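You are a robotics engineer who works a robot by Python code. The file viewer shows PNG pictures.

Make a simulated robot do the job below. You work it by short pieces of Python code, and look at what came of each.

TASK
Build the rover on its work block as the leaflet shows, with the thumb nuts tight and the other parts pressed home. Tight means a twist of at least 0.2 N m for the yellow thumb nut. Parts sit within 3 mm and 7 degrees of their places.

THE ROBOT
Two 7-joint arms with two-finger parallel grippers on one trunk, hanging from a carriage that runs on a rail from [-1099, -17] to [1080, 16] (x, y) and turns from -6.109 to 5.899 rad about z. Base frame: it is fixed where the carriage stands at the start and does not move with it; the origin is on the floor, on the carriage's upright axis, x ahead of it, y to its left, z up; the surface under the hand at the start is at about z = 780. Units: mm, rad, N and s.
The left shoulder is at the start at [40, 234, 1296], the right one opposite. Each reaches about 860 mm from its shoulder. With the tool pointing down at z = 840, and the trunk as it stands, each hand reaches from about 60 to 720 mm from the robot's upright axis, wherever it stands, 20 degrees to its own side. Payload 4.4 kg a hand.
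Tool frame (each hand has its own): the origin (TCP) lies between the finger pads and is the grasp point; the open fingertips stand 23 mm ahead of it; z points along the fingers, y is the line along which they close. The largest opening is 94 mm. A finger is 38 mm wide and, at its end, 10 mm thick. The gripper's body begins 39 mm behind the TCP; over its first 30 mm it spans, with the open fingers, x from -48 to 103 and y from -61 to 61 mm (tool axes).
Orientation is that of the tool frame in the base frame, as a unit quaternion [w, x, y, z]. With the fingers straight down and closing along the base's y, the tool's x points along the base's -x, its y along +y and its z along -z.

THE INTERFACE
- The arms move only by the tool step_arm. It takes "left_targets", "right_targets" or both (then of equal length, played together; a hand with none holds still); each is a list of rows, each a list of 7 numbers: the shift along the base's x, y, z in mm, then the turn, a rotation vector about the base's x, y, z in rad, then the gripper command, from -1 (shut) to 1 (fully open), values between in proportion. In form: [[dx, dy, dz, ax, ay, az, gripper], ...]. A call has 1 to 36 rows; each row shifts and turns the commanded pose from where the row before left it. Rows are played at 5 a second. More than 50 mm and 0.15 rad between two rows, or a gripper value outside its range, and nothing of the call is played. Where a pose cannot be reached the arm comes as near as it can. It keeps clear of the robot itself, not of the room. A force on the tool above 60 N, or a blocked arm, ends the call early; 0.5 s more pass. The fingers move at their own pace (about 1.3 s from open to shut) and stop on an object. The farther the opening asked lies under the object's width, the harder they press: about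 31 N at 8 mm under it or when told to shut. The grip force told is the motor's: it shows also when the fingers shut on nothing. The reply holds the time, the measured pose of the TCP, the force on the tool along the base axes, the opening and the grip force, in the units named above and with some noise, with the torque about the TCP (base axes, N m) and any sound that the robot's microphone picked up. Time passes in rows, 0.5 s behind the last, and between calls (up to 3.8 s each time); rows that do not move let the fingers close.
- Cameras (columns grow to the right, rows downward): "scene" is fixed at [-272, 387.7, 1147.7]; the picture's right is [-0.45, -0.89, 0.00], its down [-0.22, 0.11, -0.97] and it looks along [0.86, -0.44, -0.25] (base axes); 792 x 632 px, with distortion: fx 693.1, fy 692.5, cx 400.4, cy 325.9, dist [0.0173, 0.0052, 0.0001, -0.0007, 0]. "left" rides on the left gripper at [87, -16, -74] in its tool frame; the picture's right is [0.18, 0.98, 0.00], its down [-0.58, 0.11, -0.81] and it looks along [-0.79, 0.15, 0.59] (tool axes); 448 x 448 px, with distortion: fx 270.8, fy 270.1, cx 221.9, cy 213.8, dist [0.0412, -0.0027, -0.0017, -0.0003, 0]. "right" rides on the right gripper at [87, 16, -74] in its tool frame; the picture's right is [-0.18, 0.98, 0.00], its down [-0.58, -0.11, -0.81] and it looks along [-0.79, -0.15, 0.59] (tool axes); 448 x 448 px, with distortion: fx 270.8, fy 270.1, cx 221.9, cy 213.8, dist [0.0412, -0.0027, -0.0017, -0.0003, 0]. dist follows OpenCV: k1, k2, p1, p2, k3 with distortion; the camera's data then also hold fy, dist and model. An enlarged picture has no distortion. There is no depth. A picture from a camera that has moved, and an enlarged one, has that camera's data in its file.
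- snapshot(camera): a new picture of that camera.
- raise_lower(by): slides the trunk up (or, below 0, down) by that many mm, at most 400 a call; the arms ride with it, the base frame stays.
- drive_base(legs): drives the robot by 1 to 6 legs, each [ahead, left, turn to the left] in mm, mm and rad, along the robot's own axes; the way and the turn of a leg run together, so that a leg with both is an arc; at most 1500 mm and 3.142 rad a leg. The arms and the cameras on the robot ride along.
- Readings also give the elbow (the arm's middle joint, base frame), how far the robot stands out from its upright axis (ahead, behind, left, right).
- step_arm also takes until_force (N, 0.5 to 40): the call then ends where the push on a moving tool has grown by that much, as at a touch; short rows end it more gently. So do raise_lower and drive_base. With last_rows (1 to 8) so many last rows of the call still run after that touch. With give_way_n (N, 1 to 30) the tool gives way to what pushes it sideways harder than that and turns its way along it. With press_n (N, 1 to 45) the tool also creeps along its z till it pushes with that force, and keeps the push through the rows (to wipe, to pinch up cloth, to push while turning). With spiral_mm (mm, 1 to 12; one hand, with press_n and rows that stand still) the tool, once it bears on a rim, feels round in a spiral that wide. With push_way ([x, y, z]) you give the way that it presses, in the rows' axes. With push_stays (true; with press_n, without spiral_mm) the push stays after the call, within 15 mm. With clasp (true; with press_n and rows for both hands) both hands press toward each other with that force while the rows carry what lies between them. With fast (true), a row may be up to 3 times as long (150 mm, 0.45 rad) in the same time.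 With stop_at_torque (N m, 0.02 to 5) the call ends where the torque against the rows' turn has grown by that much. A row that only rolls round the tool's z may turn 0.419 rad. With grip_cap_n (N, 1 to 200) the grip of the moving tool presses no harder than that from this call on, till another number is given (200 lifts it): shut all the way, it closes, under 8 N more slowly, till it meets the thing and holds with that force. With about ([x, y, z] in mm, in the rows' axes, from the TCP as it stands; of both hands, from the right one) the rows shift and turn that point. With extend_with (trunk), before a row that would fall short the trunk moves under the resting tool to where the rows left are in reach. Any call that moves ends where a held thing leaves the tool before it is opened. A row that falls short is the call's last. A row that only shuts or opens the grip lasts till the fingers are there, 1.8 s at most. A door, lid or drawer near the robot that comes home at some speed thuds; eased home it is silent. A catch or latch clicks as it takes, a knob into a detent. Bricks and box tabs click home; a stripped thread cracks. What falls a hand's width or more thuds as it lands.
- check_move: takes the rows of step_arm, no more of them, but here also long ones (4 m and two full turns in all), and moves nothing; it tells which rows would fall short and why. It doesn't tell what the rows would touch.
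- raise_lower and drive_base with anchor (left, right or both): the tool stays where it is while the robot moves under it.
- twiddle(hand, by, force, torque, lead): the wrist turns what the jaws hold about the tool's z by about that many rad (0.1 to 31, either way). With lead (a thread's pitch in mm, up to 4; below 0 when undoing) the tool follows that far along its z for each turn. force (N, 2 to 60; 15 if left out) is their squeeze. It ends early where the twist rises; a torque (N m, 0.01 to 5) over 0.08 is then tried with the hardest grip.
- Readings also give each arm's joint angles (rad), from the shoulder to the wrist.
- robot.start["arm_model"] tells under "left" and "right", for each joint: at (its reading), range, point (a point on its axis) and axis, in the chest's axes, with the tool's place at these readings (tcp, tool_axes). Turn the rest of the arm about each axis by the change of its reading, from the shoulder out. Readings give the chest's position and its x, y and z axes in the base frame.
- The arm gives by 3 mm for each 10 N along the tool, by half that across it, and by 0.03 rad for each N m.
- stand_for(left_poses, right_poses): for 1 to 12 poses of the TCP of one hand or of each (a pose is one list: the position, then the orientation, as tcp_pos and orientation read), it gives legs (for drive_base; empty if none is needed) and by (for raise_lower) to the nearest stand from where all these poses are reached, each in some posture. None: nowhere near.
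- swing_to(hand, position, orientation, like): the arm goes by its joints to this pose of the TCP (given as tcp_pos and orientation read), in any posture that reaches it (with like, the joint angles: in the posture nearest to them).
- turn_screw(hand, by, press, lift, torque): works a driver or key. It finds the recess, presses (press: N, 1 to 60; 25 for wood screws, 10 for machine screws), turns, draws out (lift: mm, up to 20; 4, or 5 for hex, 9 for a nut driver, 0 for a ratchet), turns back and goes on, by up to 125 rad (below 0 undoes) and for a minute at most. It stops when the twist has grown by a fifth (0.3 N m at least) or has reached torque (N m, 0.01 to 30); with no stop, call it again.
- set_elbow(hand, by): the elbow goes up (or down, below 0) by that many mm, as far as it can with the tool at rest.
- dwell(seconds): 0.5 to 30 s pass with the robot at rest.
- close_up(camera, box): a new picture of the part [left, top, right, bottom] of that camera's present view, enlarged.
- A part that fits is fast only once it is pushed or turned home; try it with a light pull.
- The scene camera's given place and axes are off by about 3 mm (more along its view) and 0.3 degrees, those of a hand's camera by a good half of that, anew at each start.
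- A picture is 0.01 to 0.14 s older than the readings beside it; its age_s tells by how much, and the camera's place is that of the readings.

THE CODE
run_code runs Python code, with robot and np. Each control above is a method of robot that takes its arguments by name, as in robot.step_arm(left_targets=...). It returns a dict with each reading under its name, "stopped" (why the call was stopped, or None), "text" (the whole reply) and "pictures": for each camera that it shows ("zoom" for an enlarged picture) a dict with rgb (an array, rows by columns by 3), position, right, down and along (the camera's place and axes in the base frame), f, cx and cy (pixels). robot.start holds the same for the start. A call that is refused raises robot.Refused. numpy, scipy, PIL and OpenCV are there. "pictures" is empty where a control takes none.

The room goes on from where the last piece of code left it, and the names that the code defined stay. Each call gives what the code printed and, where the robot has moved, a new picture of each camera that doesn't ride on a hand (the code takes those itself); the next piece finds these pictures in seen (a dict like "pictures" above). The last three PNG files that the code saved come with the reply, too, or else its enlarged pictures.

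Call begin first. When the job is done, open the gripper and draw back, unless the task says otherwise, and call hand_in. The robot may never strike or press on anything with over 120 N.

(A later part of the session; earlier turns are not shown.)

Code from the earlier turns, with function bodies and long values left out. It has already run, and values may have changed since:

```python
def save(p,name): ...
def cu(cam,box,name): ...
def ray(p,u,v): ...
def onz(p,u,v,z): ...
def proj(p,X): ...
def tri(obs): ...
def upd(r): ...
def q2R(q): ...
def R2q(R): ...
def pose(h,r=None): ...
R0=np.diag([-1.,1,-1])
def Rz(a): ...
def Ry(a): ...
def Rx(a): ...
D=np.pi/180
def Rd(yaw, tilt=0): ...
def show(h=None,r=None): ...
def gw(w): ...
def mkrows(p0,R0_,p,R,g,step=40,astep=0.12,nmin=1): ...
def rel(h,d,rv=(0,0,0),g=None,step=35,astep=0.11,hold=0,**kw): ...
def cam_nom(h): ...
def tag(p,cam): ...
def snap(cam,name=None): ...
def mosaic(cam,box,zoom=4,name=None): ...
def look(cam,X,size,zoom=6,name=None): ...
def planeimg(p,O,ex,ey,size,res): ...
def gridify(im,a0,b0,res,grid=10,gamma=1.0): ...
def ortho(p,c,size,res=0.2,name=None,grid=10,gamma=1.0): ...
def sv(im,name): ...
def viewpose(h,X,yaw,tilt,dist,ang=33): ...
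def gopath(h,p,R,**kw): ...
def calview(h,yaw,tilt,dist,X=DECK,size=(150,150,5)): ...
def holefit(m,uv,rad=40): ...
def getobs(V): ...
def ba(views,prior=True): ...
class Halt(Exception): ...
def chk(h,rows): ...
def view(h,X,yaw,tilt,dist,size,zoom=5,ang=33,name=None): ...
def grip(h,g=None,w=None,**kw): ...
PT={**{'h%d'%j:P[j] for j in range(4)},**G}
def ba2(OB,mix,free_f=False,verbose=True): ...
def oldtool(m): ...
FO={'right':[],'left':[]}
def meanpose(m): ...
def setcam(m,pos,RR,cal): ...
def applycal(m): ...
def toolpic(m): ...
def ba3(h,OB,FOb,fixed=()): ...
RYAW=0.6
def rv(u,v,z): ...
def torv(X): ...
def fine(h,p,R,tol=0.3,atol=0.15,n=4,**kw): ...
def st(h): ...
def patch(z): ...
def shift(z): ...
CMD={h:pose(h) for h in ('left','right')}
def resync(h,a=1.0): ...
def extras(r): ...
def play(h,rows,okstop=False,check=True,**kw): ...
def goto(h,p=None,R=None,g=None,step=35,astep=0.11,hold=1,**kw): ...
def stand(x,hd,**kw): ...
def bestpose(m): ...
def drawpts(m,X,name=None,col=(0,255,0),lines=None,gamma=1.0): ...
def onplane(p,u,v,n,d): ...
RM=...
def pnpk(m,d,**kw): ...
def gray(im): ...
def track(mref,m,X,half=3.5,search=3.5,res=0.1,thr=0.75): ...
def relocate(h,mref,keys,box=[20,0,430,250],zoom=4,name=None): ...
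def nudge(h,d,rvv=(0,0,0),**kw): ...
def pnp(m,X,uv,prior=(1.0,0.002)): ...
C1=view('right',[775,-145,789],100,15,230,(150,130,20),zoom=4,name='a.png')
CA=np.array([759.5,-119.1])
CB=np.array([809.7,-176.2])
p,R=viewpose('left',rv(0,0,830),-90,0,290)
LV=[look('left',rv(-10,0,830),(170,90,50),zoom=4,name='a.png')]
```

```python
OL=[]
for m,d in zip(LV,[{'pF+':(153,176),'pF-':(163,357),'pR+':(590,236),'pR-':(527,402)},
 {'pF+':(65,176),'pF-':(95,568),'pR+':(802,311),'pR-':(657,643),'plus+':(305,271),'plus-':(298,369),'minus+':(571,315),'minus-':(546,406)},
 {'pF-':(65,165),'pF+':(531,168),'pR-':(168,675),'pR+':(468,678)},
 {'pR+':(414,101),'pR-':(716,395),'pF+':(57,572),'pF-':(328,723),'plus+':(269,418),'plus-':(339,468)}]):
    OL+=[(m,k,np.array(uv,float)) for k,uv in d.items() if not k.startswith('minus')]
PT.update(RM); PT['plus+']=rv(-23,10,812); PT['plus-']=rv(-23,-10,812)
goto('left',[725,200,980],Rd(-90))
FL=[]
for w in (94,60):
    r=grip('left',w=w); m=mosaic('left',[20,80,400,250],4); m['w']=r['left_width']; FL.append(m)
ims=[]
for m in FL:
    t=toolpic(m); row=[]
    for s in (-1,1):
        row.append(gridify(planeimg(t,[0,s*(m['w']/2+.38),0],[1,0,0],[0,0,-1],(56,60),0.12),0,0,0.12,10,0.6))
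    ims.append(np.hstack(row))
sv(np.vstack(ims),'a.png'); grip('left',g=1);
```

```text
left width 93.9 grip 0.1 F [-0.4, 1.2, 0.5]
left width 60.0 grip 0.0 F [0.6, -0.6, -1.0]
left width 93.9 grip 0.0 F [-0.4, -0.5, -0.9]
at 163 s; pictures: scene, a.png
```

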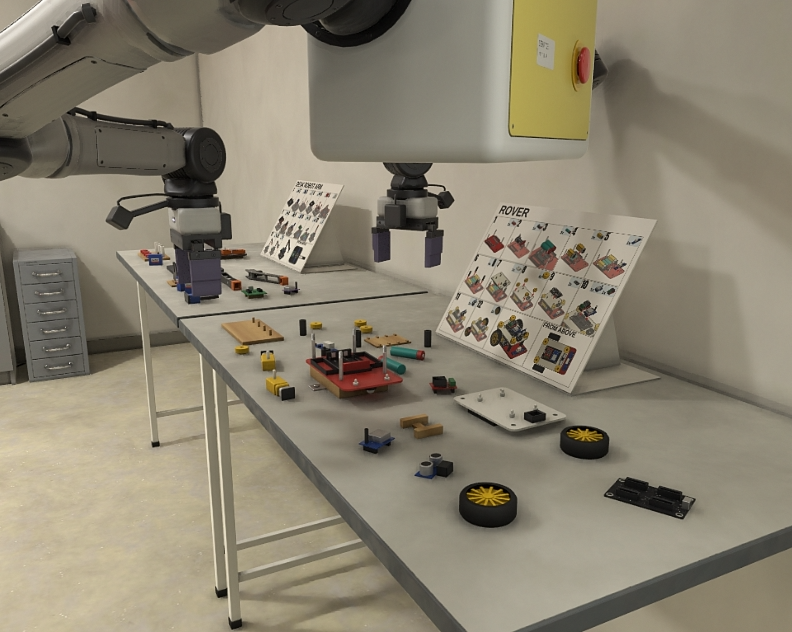

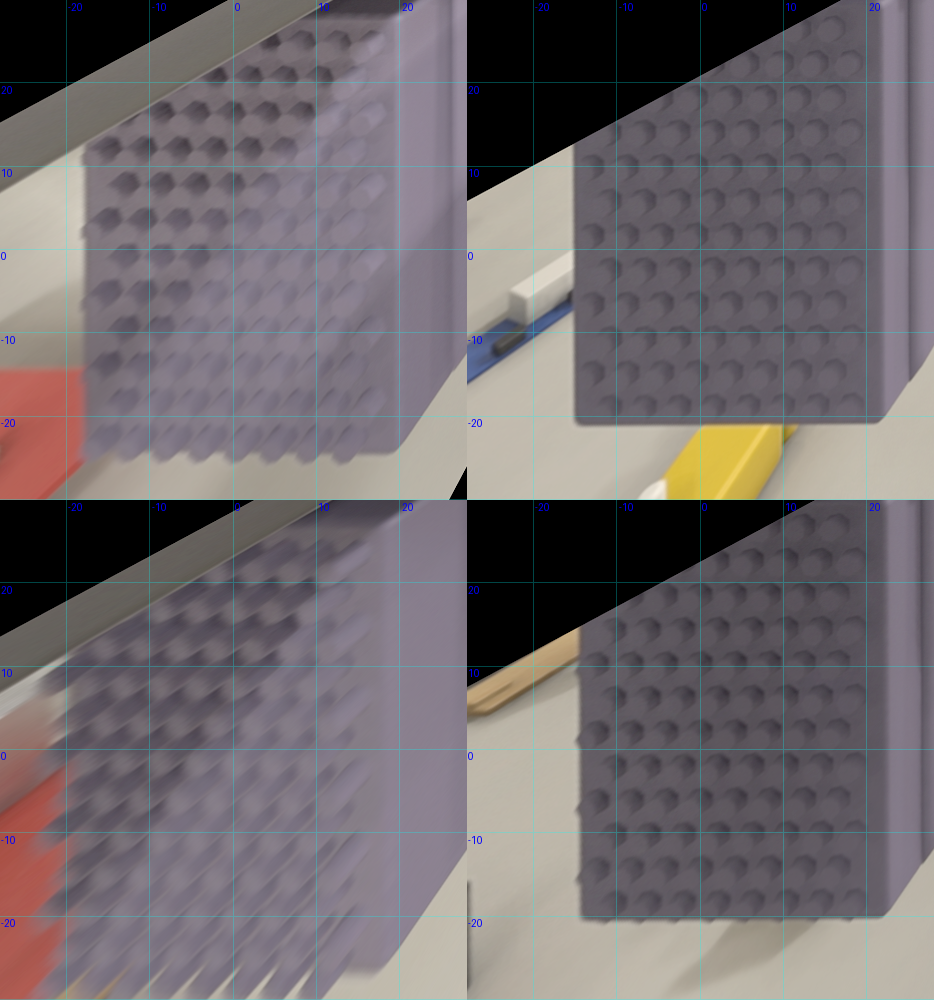

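```python
FO['left']=[]
for m,s,sx,x,z in [(FL[0],-1,-1,-18.0,24.6),(FL[0],-1,1,19.3,24.5),(FL[0],1,-1,-15.2,21.1),(FL[0],1,1,21.5,20.9),(FL[1],1,-1,-14.5,20.4),(FL[1],1,1,22.2,20.2),(FL[1],-1,1,17.6,26.8)]:
    FO['left'].append((m,s,sx,proj(toolpic(m),[x,s*(m['w']/2+.38),z])[0]))
o=ba3('left',OL,FO['left'],fixed=('pF+','pF-','pR+','pR-'))
for k,v in o.items(): print(k,torv(v))
grip('right',w=40)
goto('right',[770,-130,930],Rd(60)); goto('right',[*CA,900],Rd(6.6)); goto('right',[*CA,845],Rd(6.6)); show('right')
m=look('right',[*CA,789],(80,40,20),zoom=4); ortho(m,[*CA,789.2],(90,60),0.12,'a.png');
```

```text
cal [-1.085 -0.343  1.295] [-0.449  0.03  -0.257] finger [18.641  0.706 23.189] rms pix 0.14929798437822514 fing [-0.01  0.26 -0.01 -0.07 -0.05 -0.09  0.05  0.07 -0.06 -0.19 -0.08  0.19 -0.03 -0.11]
view shifts rms 0.31005150969425493 0.05545881110951931
cam in tool [ 85.974 -16.912 -72.957]
pF+ [-58.174  36.338 855.982]
pF- [-58.316 -36.812 855.58 ]
pR+ [ 58.641  36.32  856.155]
pR- [ 58.555 -36.999 855.67 ]
plus+ [-23.558   9.066 812.473]
plus- [-23.333 -11.266 813.033]
right width 40.7 grip 0.2 F [-0.3, 0.4, -1.5]
right p [ 759.6 -119.6  845.9] z [-0.004  0.004 -1.   ] yaw 6.5 w 40.7 g 0.1 F [-1.0, -1.3, -0.1] M [-0.01, 0.01, -0.01] elb [749.6, -412.0, 1155.6]
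at 171 s; pictures: scene, a.png
```

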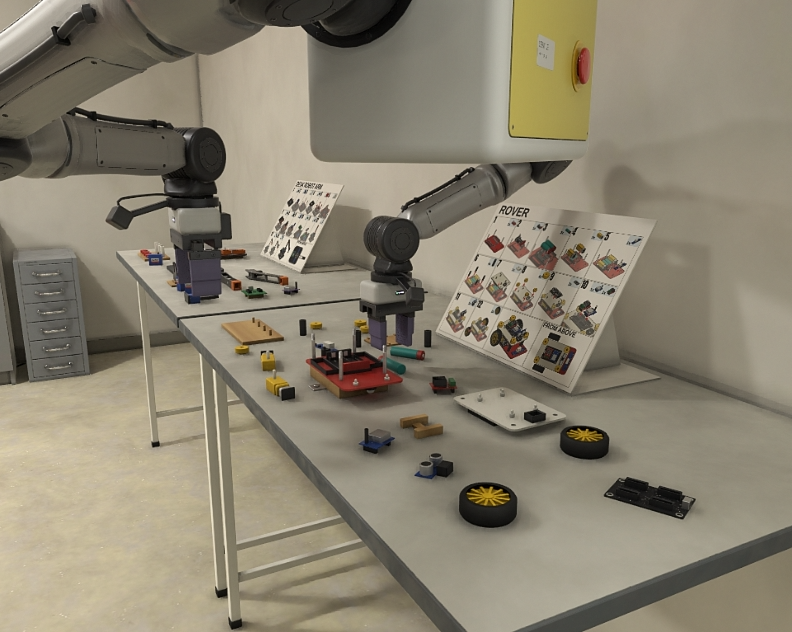

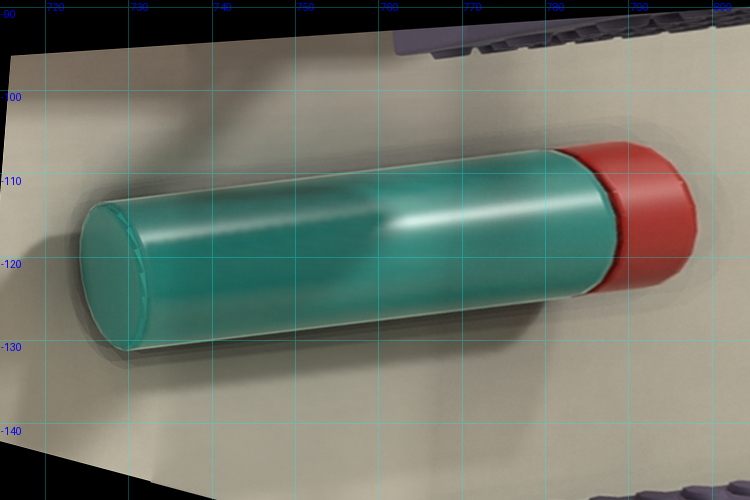

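```python
def Rl(yaw,lean): # lean>0: fingers point toward tool +y, the wrist leans to tool -y
    return Rz(yaw*D)@Rx(lean*D)@R0
def tcp_for(X,R,off): return np.array(X,float)-R@np.array(off,float)
CA=np.array([760.3,-118.6]); R=Rl(6.6,10); off=[0,0,19.5]
print(R[:,2])
grip('right',w=28)
goto('right',tcp_for([*CA,789],R,[0,0,45]),R); goto('right',tcp_for([*CA,789],R,off),R,step=3,until_force=4); show('right')
p=cu('scene',[340,280,460,376],'b.png')
grip('right',g=-1,grip_cap_n=25); show('right')
rel('right',[0,-3,25],step=8); goto('right',[765,-130,900],Rd(6.6)); show('right')
m=mosaic('right',[130,60,330,250],4,'a.png')
```

```text
[-0.02   0.172 -0.985]
right width 28.0 grip 0.1 F [0.3, 0.1, 0.1]
right p [ 760.1 -121.1  808. ] z [-0.018  0.169 -0.986] yaw 6.6 w 28.0 g 0.1 F [1.1, 0.1, 0.2] M [0.02, 0.0, 0.01] elb [738.8, -420.5, 1152.0]
right width 17.1 grip 21.1 F [0.2, 0.5, 0.0]
right p [ 760.1 -121.1  807.8] z [-0.018  0.169 -0.986] yaw 6.6 w 17.1 g 21.1 F [0.2, 0.5, 0.0] M [0.0, -0.04, -0.02] elb [738.8, -420.5, 1152.0]
right p [ 764.9 -131.9  899.5] z [ 0.006  0.002 -1.   ] yaw 6.4 w 17.1 g 21.8 F [0.1, 0.2, -0.2] M [0.0, -0.01, -0.04] elb [748.5, -430.0, 1198.2]
at 180 s; pictures: scene, b.png, a.png
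```

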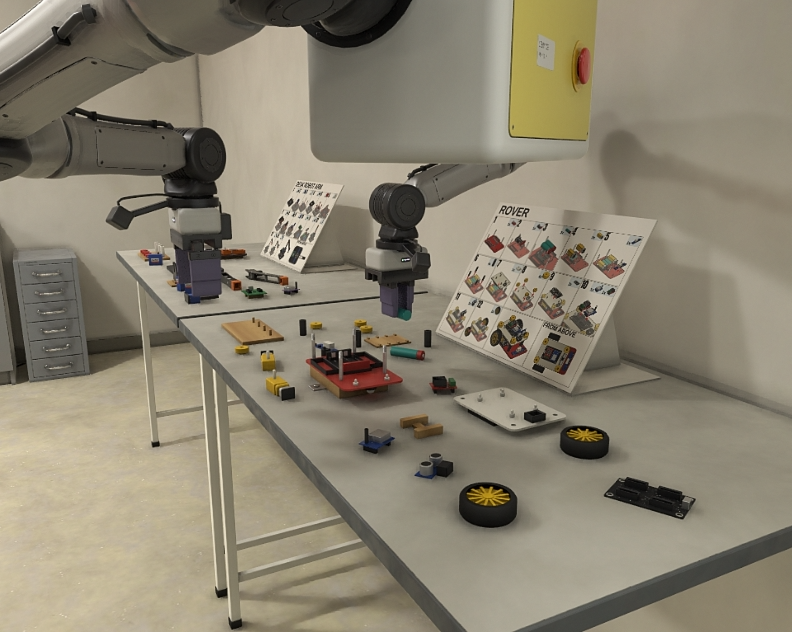

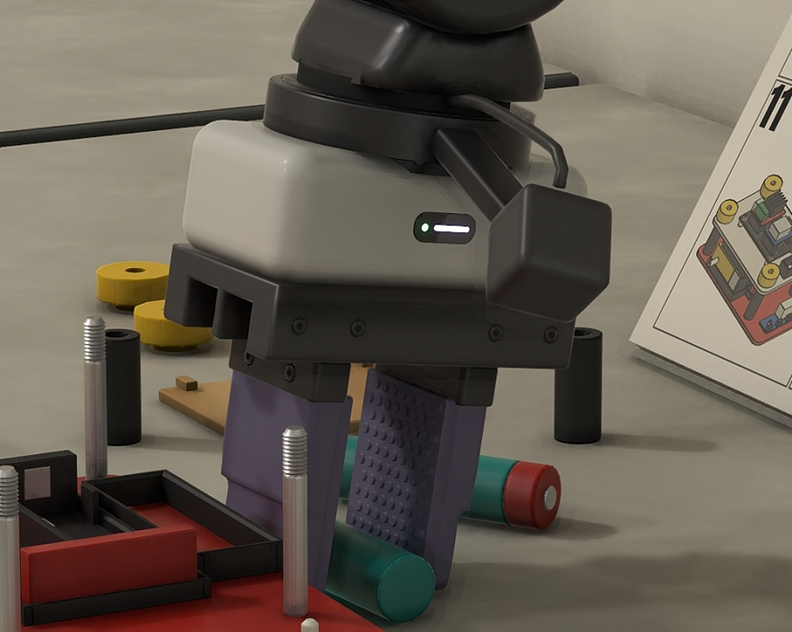

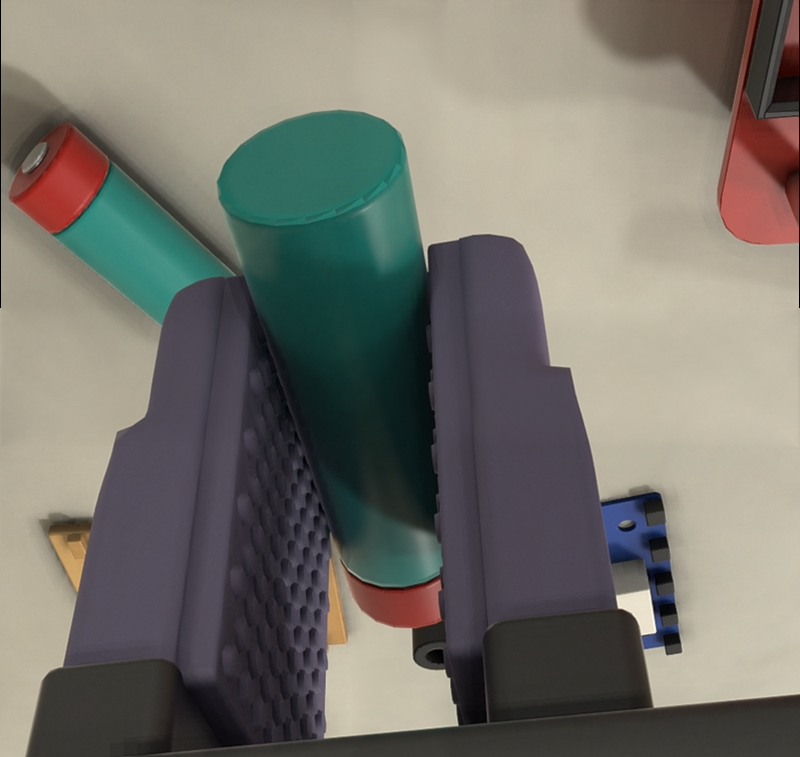

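```python
goto('right',[745,-80,930],Rd(90)); goto('right',rv(3,-10.25,915),Rd(180.6)); goto('right',rv(3,-10.25,838+19.5),Rd(180.6),step=15); show('right')
p,R=viewpose('left',rv(3,-5,825),-90,-25,300); print(p)
goto('left',p,R); show('left')
ML=look('left',rv(3,0,835),(130,60,50),zoom=6,name='a.png')
MR=mosaic('right',[60,0,400,250],3,'b.png')
```

```text
right p [728.1 -33.4 857.3] z [ 0.002  0.002 -1.   ] yaw -179.4 w 17.1 g 21.3 F [-0.1, 0.3, -0.6] M [-0.04, -0.02, -0.03] elb [789.2, -341.1, 1126.5]
[728.302 115.074 953.677]
left p [727.1 115.2 953.7] z [-0.001 -0.424 -0.906] yaw -89.9 w 93.9 g 0.0 F [-0.4, 0.0, 0.4] M [-0.03, -0.01, -0.02] elb [496.4, 413.4, 1108.1]
at 189 s; pictures: scene, a.png, b.png
```

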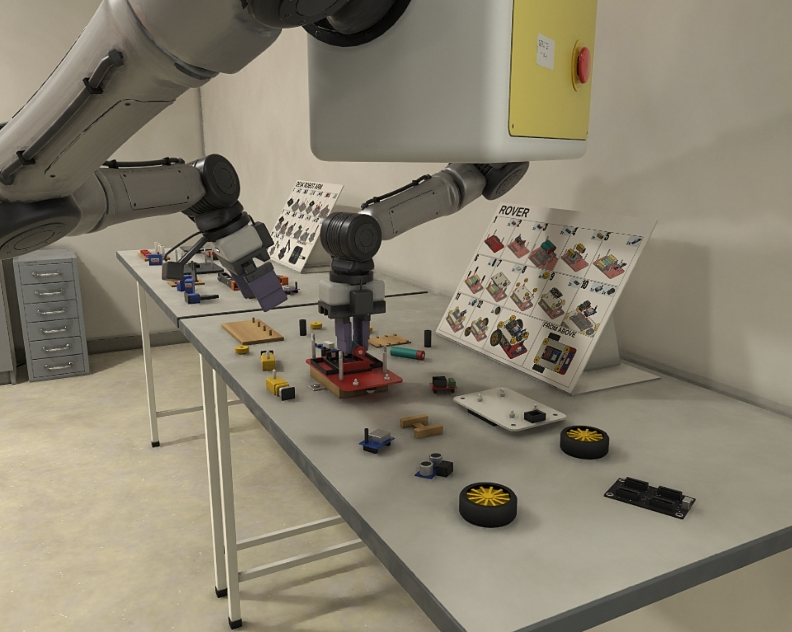

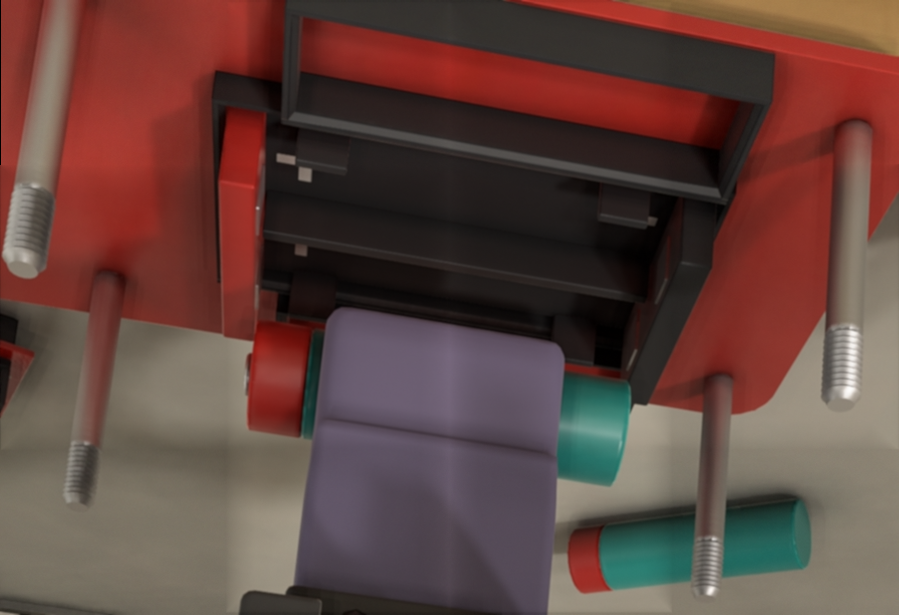

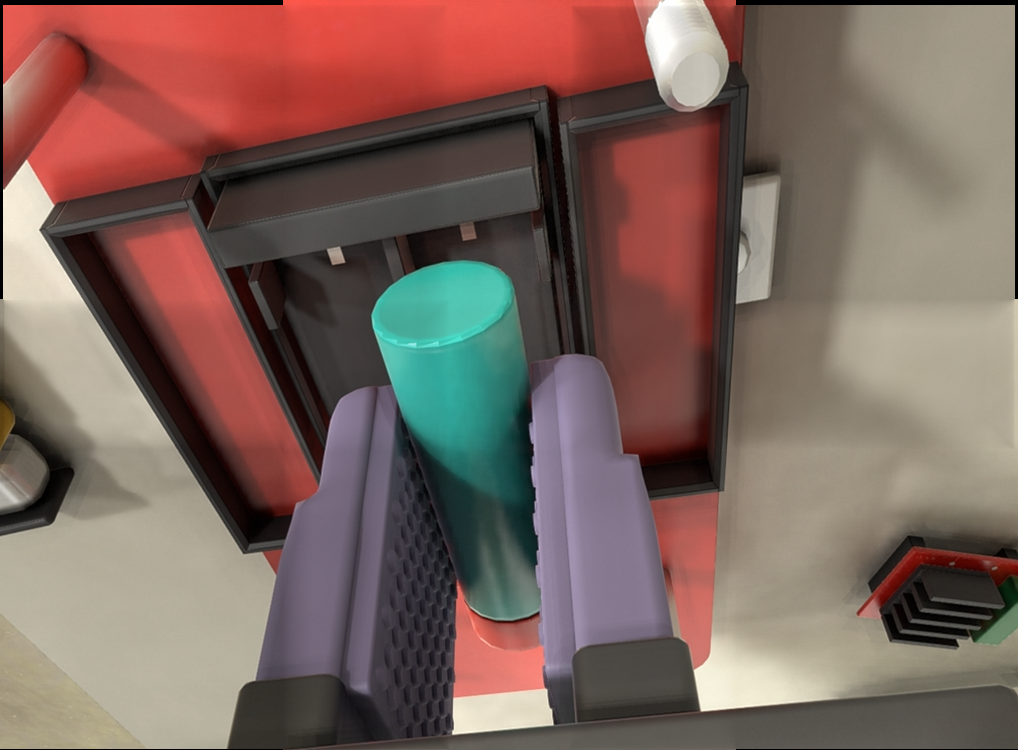

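```python
EU=Rz(RYAW*D)[:,0]; EV=Rz(RYAW*D)[:,1]; EZ=np.array([0,0,1.])
def side(m,v,c,size,res=0.1,grid=5,gamma=0.7): return gridify(planeimg(m,rv(c[0],v,c[1]),EU,EZ,size,res),c[0],c[1],res,grid,gamma)
def front(m,u,c,size,res=0.1,grid=5,gamma=0.7): return gridify(planeimg(m,rv(u,c[0],c[1]),EV,EZ,size,res),c[0],c[1],res,grid,gamma)
def top(m,z,c,size,res=0.1,grid=5,gamma=0.7): return gridify(planeimg(m,rv(c[0],c[1],z),EU,EV,size,res),c[0],c[1],res,grid,gamma)
pnpk(ML,{'pF+':(25,269),'pF-':(78,500),'pR+':(840,402),'pR-':(705,592)})
sv(side(ML,-10.25,(3,830),(100,45)),'a.png')
p,R=pnpk(MR,{'pR-':(697,78),'mR--':(747,84),'mR++':(41,228),'mF++':(246,553),'mF--':(724,491),'midR-':(549,99),'midR+':(200,174)})
print('cell centre',torv(p+R@[0,0,19.5]))
sv(top(MR,826.5,(20,0),(70,60),0.1),'b.png')
```

```text
pnp shift [-0.07 -0.08  0.24] [-0.09 -0.03  0.07] res [0.26 0.39 0.16 0.13]
tool in rover [  3.19 139.45 953.8 ] rot [-90.52 -25.18   0.21] cmd [  4.15 139.33 953.68]
pnp shift [-0.48  1.02  1.94] [0.04 0.03 0.12] res [0.2  0.25 0.35 0.29 0.28 0.29 0.25]
tool in rover [  1.96  -8.57 859.14] rot [-179.96    0.1    -0.12] cmd [  2.93  -9.93 857.44]
cell centre [  1.989  -8.531 839.642]
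at 189 s; pictures: a.png, b.png
```

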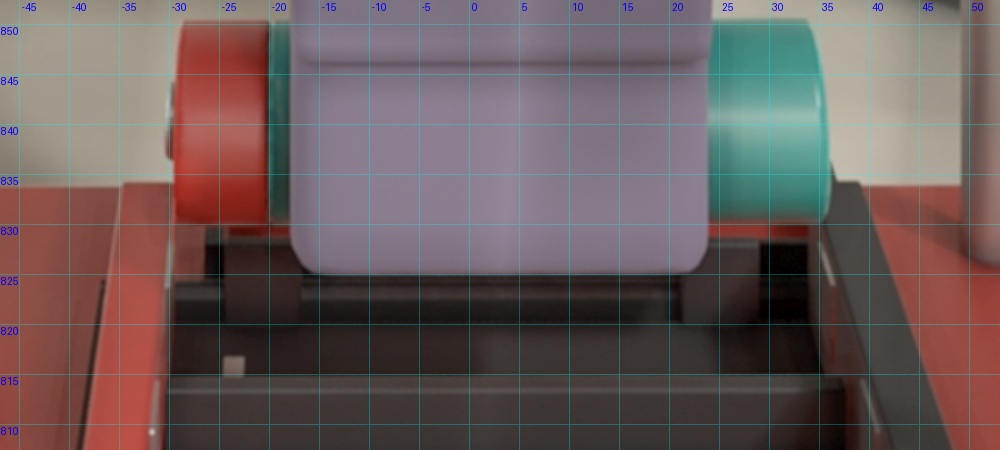

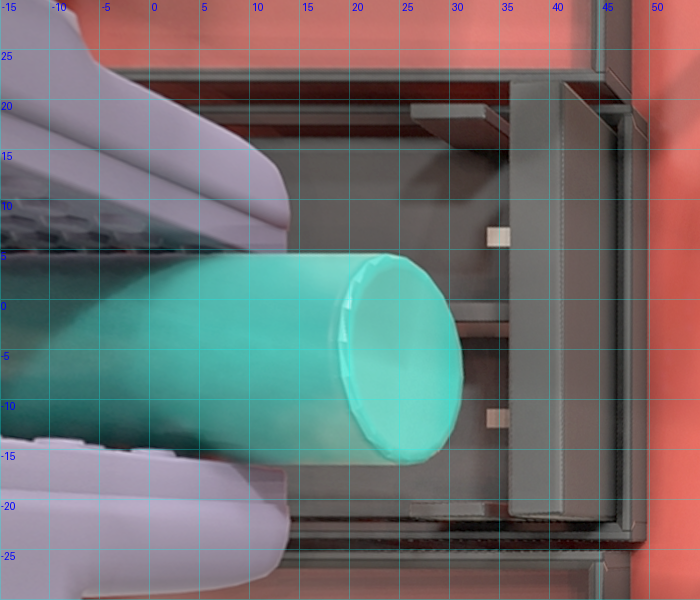

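```python
nudge('right',[0.8,-1.7,-3])
r=rel('right',[0,0,-16],step=1,until_force=5); show('right'); print(torv(bestpose(snap('right'))[0]))
m=look('left',rv(3,0,835),(130,60,50),zoom=6); 
for k in ('position','right','down','along'): m[k]=ML[k]
sv(side(m,-10.25,(3,828),(100,45)),'a.png'); MR=mosaic('right',[60,0,400,250],3,'b.png')
```

```text
STOPPED: stopped in row 13 (right hand): the force on the tool changed by as much as was asked; the commanded pose now lies on the row's line, as far along as 
right p [728.7 -35.3 843.6] z [ 0.002  0.    -1.   ] yaw -179.4 w 17.1 g 21.0 F [-0.4, -0.4, -2.5] M [0.0, 0.02, -0.01] elb [789.1, -335.4, 1123.2]
STOPPED: stopped in row 13 (right hand): the force on the tool changed by as much as was asked; the commanded pose now lies on the row's line, as far along as the tool got
[  3.28  -11.268 843.86 ]
at 193 s; pictures: scene, a.png, b.png
```

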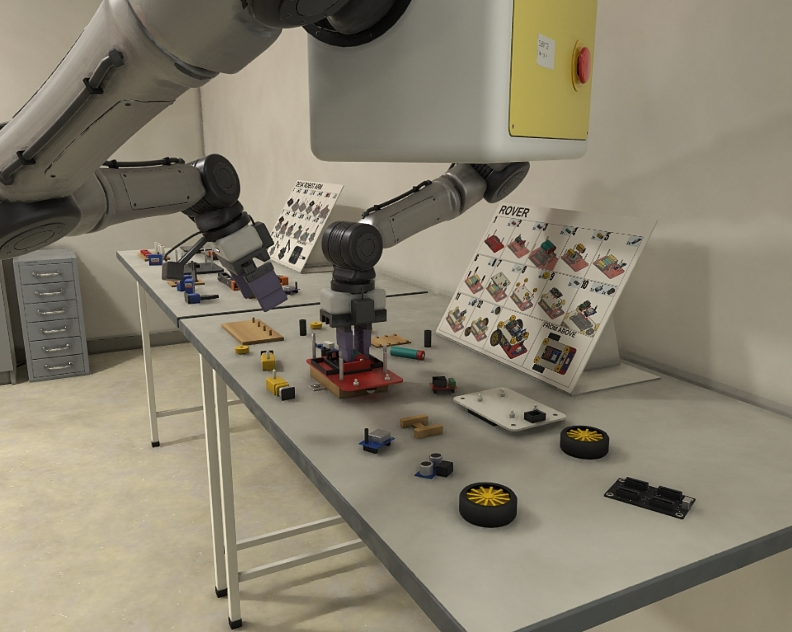

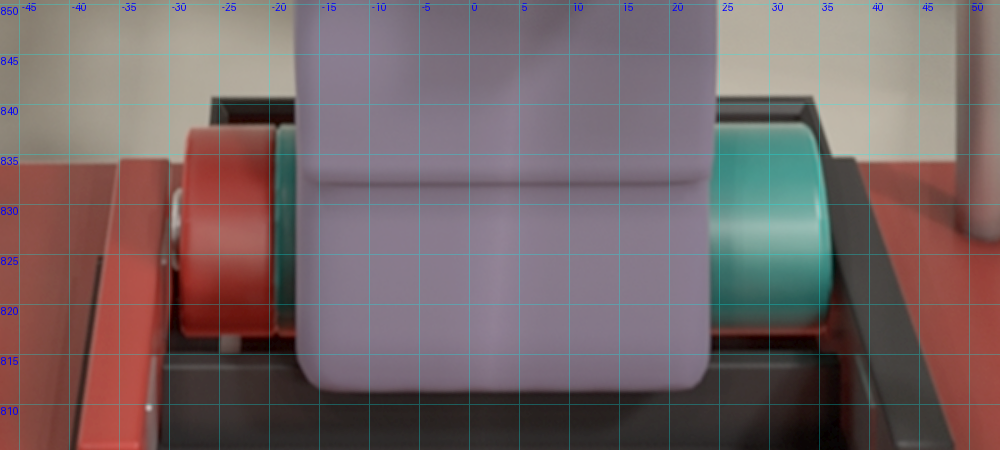

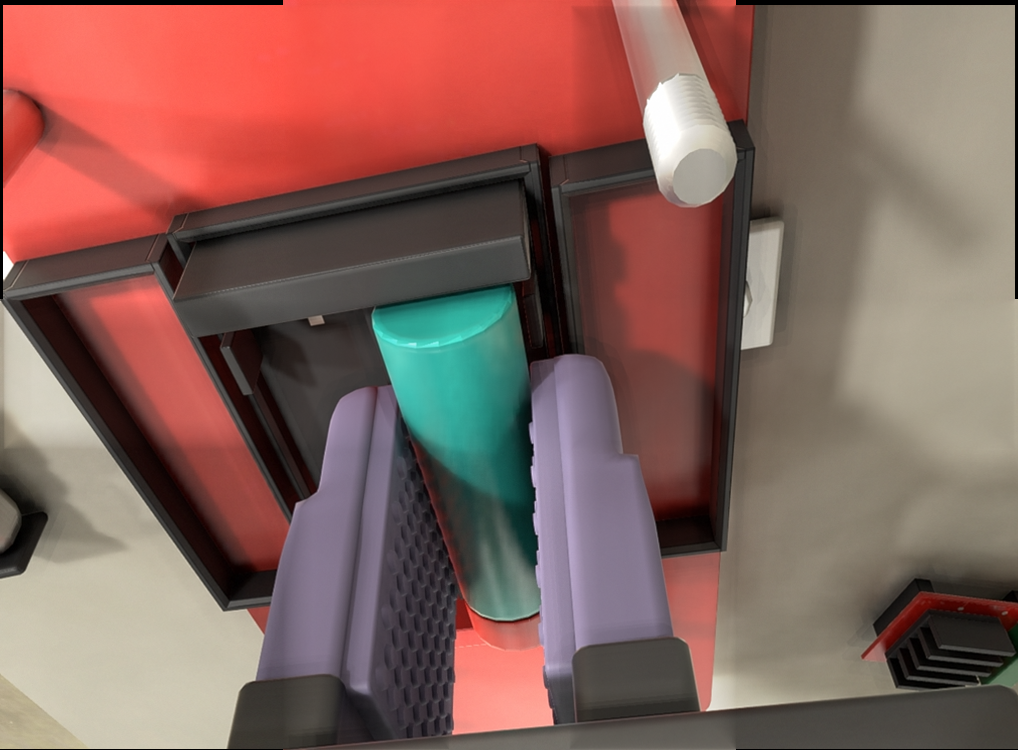

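```python
def obs(v=-10.25,name='a.png',c=(3,828),size=(100,45)):
    m=look('left',rv(3,0,835),(130,60,50),zoom=6)
    for k in ('position','right','down','along'): m[k]=ML[k]
    im=side(m,v,c,size)
    if name: sv(im,name)
    return im
rel('right',[0,0,0.5]); grip('right',w=24); rel('right',[0,0,20],step=7,hold=1)
a=obs(name=None)
grip('right',g=-1); goto('right',rv(3,-10.25,862),Rd(180.6))
r=rel('right',[0,0,-14],step=1,until_force=15); show('right')
b=obs(name=None); sv(np.vstack([a,b]),'a.png')
```

```text
right width 23.8 grip 0.1 F [0.6, -0.2, -0.5]
right width 0.0 grip 21.8 F [-0.3, 1.0, 0.3]
  >> ['heard: snap']
right p [728.  -34.9 852.2] z [-0.002 -0.    -1.   ] yaw -179.4 w 0.0 g 21.3 F [-0.8, -0.4, 5.1] M [-0.01, 0.04, -0.01] elb [791.9, -338.0, 1123.5]
at 207 s; pictures: scene, a.png
```

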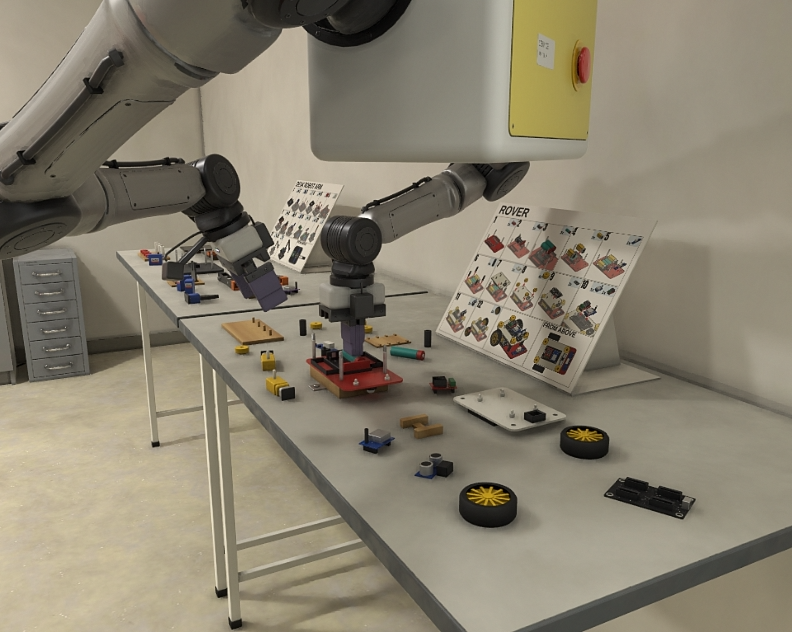

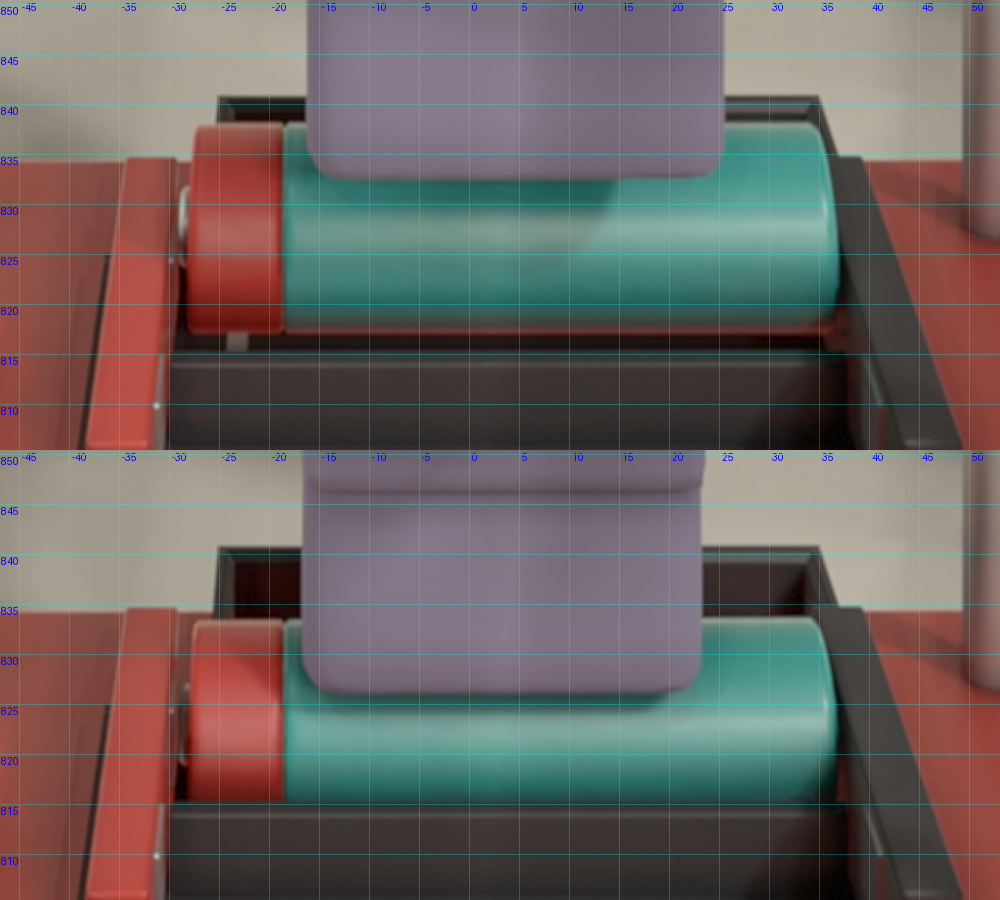

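```python
r=rel('right',[0,0,-5],step=0.7,until_force=12); show('right'); b=obs()
rel('right',[0,0,60],step=20); grip('right',w=30)
goto('right',[780,-100,930],Rd(200)); goto('right',[*CB,900],Rd(214.4)); show('right')
goto('right',[*CB,845],Rd(214.4)); show('right')
m=look('right',[*CB,789],(70,60,20),zoom=4); ortho(m,[*CB,789.2],(90,80),0.12,'b.png');
```

```text
STOPPED: stopped in row 8 (right hand): the force on the tool changed by as much as was asked; the commanded pose now lies on the row's line, as far along as t
right p [729.4 -34.7 851.7] z [-0.002 -0.002 -1.   ] yaw -179.4 w 0.0 g 21.7 F [0.0, 0.4, 1.1] M [0.02, 0.01, 0.02] elb [788.6, -336.9, 1124.5]
STOPPED: stopped in row 8 (right hand): the force on the tool changed by as much as was asked; the commanded pose now lies on the row's line, as far along as the tool got
right width 30.0 grip 0.1 F [-0.1, 0.2, 0.3]
right p [ 809.1 -174.5  897.9] z [ 0.  0. -1.] yaw -145.8 w 30.0 g 0.1 F [0.5, -0.1, -0.9] M [0.02, 0.02, -0.01] elb [753.4, -434.8, 1248.4]
right p [ 809.8 -177.1  844.4] z [-0.003  0.001 -1.   ] yaw -145.3 w 30.0 g 0.0 F [-0.2, -1.0, -0.2] M [0.0, 0.0, 0.02] elb [763.2, -422.7, 1215.4]
at 215 s; pictures: scene, a.png, b.png
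```

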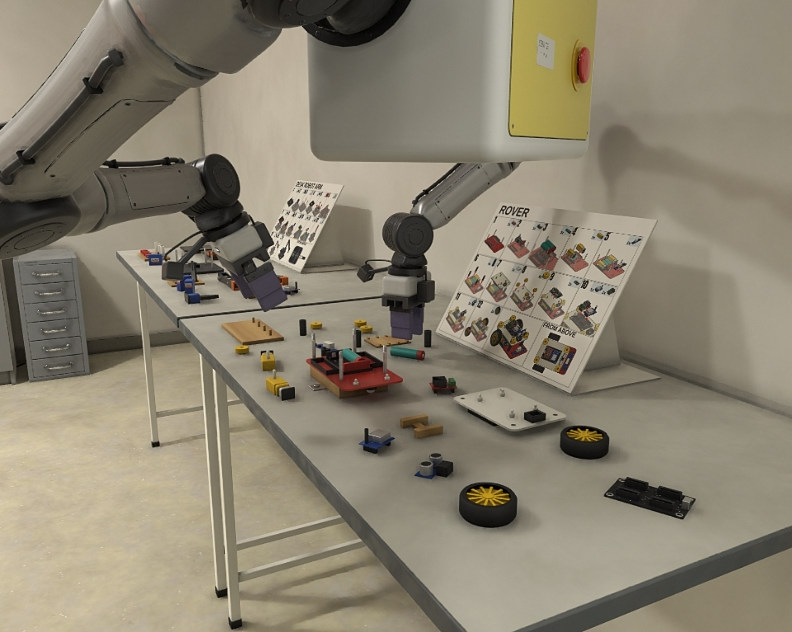

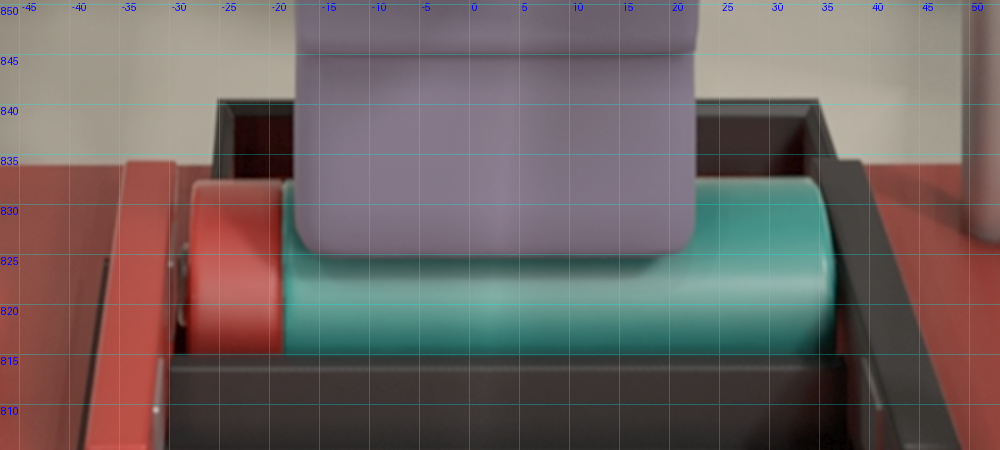

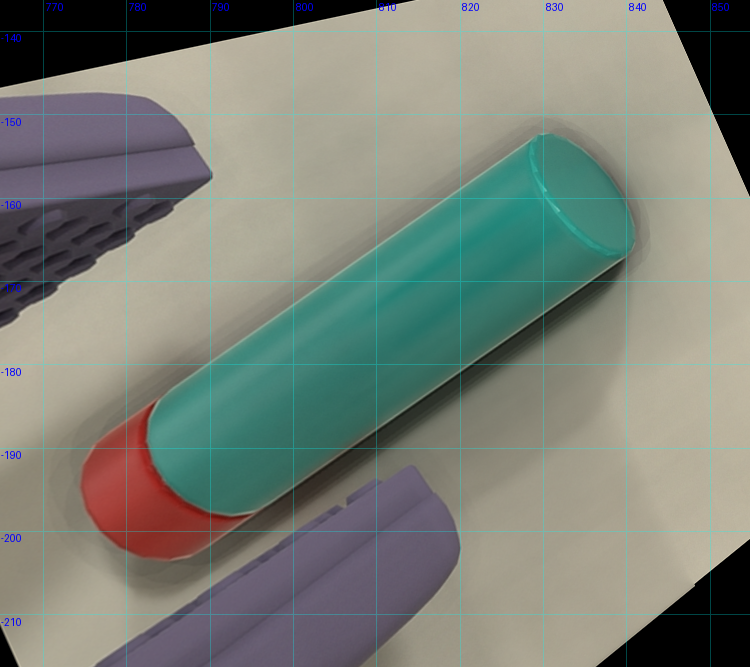

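```python
CB=np.array([808.2,-177.8]); R=Rd(214.4)
goto('right',[*CB,809.2],R,step=6,until_force=4); show('right')
grip('right',g=-1,grip_cap_n=25)
rel('right',[0,0,25],step=8); goto('right',[800,-160,910],R); show('right')
p,Rr=viewpose('left',rv(3,10,825),-90,-38,330); goto('left',p,Rr); show('left')
R=Rl(180.6,18); off=np.array([0,0,20.5])
goto('right',tcp_for(rv(3,10.25,895),R,off),R); goto('right',tcp_for(rv(3,10.25,838),R,off),R,step=15); show('right')
ML=look('left',rv(3,0,835),(130,80,50),zoom=6,name='a.png')
MR=mosaic('right',[60,0,400,250],3,'b.png')
```

```text
right p [ 808.4 -178.4  809.3] z [-0.003  0.001 -1.   ] yaw -145.3 w 30.0 g 0.0 F [-0.5, -0.2, -0.8] M [0.0, -0.02, -0.02] elb [768.3, -414.3, 1191.9]
right width 16.8 grip 23.5 F [0.4, -0.2, -0.9]
right p [ 799.9 -161.5  910. ] z [ 0.  0. -1.] yaw -145.3 w 16.8 g 24.0 F [0.3, 0.2, 0.4] M [0.05, -0.02, -0.02] elb [756.0, -438.3, 1242.0]
left p [727.9 185.4 927.7] z [ 0.    -0.615 -0.788] yaw -89.9 w 93.9 g 0.0 F [-0.1, 0.4, -1.0] M [0.01, 0.01, -0.03] elb [443.3, 443.8, 1083.7]
right p [727.8  -7.8 858. ] z [ 0.004 -0.31  -0.951] yaw -179.2 w 16.8 g 23.9 F [0.0, -0.2, -1.4] M [-0.04, -0.01, 0.01] elb [805.5, -265.6, 1094.2]
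at 225 s; pictures: scene, a.png, b.png
```

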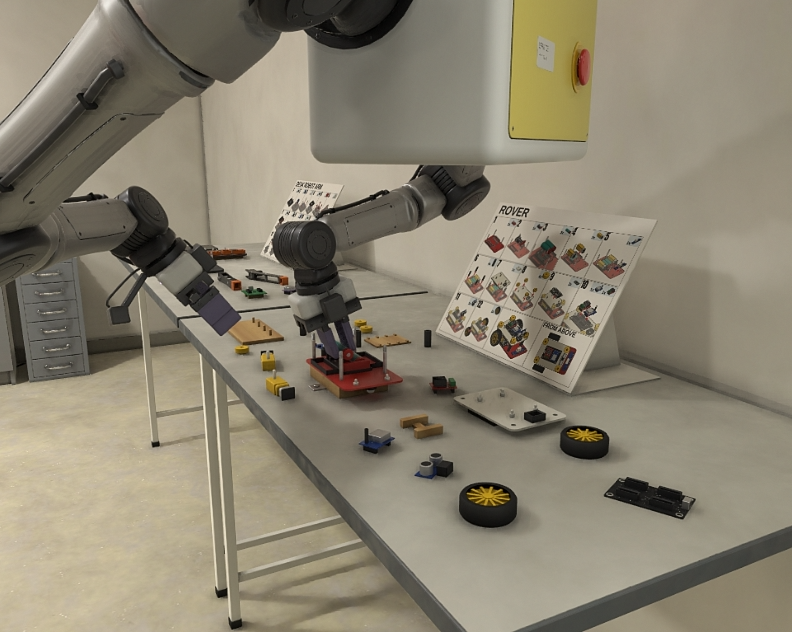

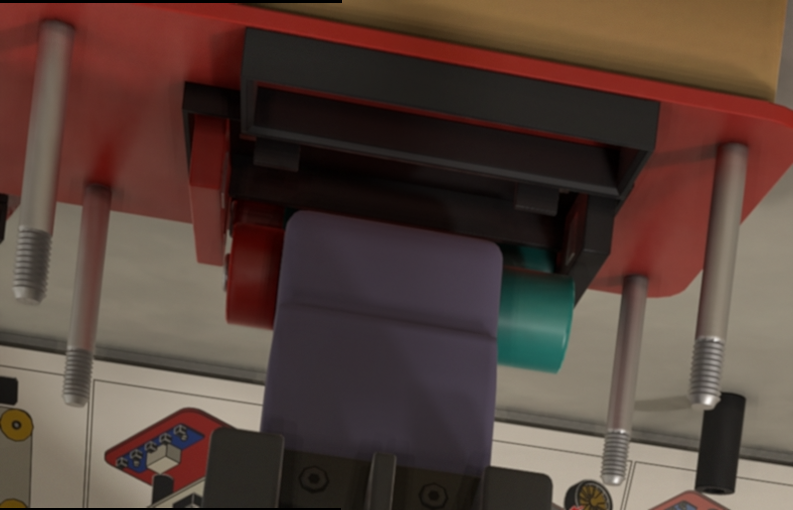

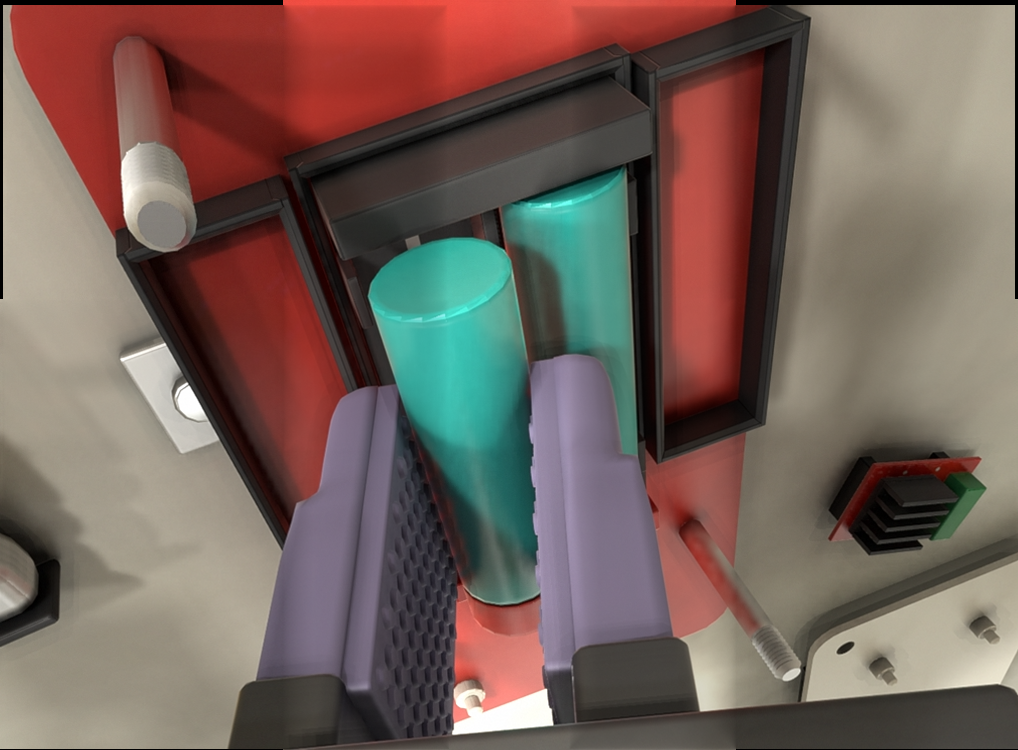

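```python
pnpk(ML,{'pF+':(28,300),'pF-':(75,404),'pR+':(704,405),'pR-':(612,482)})
sv(side(ML,10.25,(3,830),(100,45)),'a.png')
p,R=pnpk(MR,{'pR+':(161,224),'pF-':(791,674),'mR--':(811,18),'mF--':(765,425),'mF-+':(657,463),'midR-':(631,57),'midR+':(287,168)})
t=toolpic(MR); 
# in-hand: end face ellipse left/right extremes
for z in (19.5,20.5,21.5,22.5): print(z,[onplane(t,*uv,[0,0,1],z).round(1) for uv in [(369,291),(511,264),(440,279)]])
print('cell centre',torv(p+R@[0,0,21.5]))
```

```text
pnp shift [-0.63 -0.8  -0.45] [ 0.11 -0.01  0.02] res [0.17 0.33 0.37 0.14]
tool in rover [  3.77 208.18 926.82] rot [-90.7  -37.71   0.46] cmd [  5.   208.41 927.69]
pnp shift [ 0.13  1.49 -0.42] [0.09 0.03 0.18] res [0.08 0.14 0.27 0.17 0.24 0.58 0.57]
tool in rover [  1.95  17.87 857.64] rot [-179.6     0.17   17.96] cmd [  2.92  16.54 857.65]
19.5 [array([34.4, -8.4, 19.5]), array([34.5,  9.2, 19.5]), array([34.3,  0.5, 19.5])]
20.5 [array([33.8, -8.7, 20.5]), array([34. ,  9.1, 20.5]), array([33.7,  0.3, 20.5])]
21.5 [array([33.3, -9. , 21.5]), array([33.4,  9.1, 21.5]), array([33.2,  0.1, 21.5])]
22.5 [array([32.7, -9.2, 22.5]), array([32.9,  9. , 22.5]), array([32.6, -0. , 22.5])]
cell centre [  1.984  11.24  837.183]
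at 225 s; pictures: a.png
```

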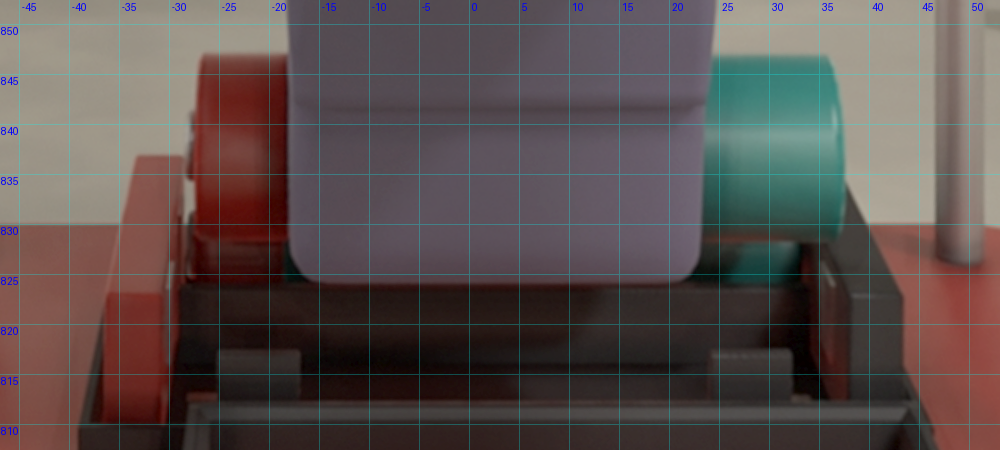

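```python
nudge('right',[-1.0,-1.0,-1])
a=obs(10.25,None)
r=rel('right',[0,0,-13],step=1,until_force=4); show('right'); print(torv(bestpose(snap('right'))[0]+CMD['right'][1]@[0,0,21.5]))
b=obs(10.25,None); sv(np.vstack([a,b]),'a.png'); MR=mosaic('right',[60,0,400,250],3,'b.png')
```

```text
STOPPED: stopped in row 13 (right hand): the force on the tool changed by as much as was asked; the commanded pose now lies on the row's line, as far along as 
right p [726.9  -8.5 846.5] z [ 0.004 -0.31  -0.951] yaw -179.2 w 16.8 g 24.0 F [-0.2, -0.4, 0.6] M [0.01, -0.02, 0.05] elb [801.0, -263.0, 1088.1]
STOPPED: stopped in row 13 (right hand): the force on the tool changed by as much as was asked; the commanded pose now lies on the row's line, as far along as the tool got
[  0.678   9.036 825.857]
at 229 s; pictures: scene, a.png, b.png
```

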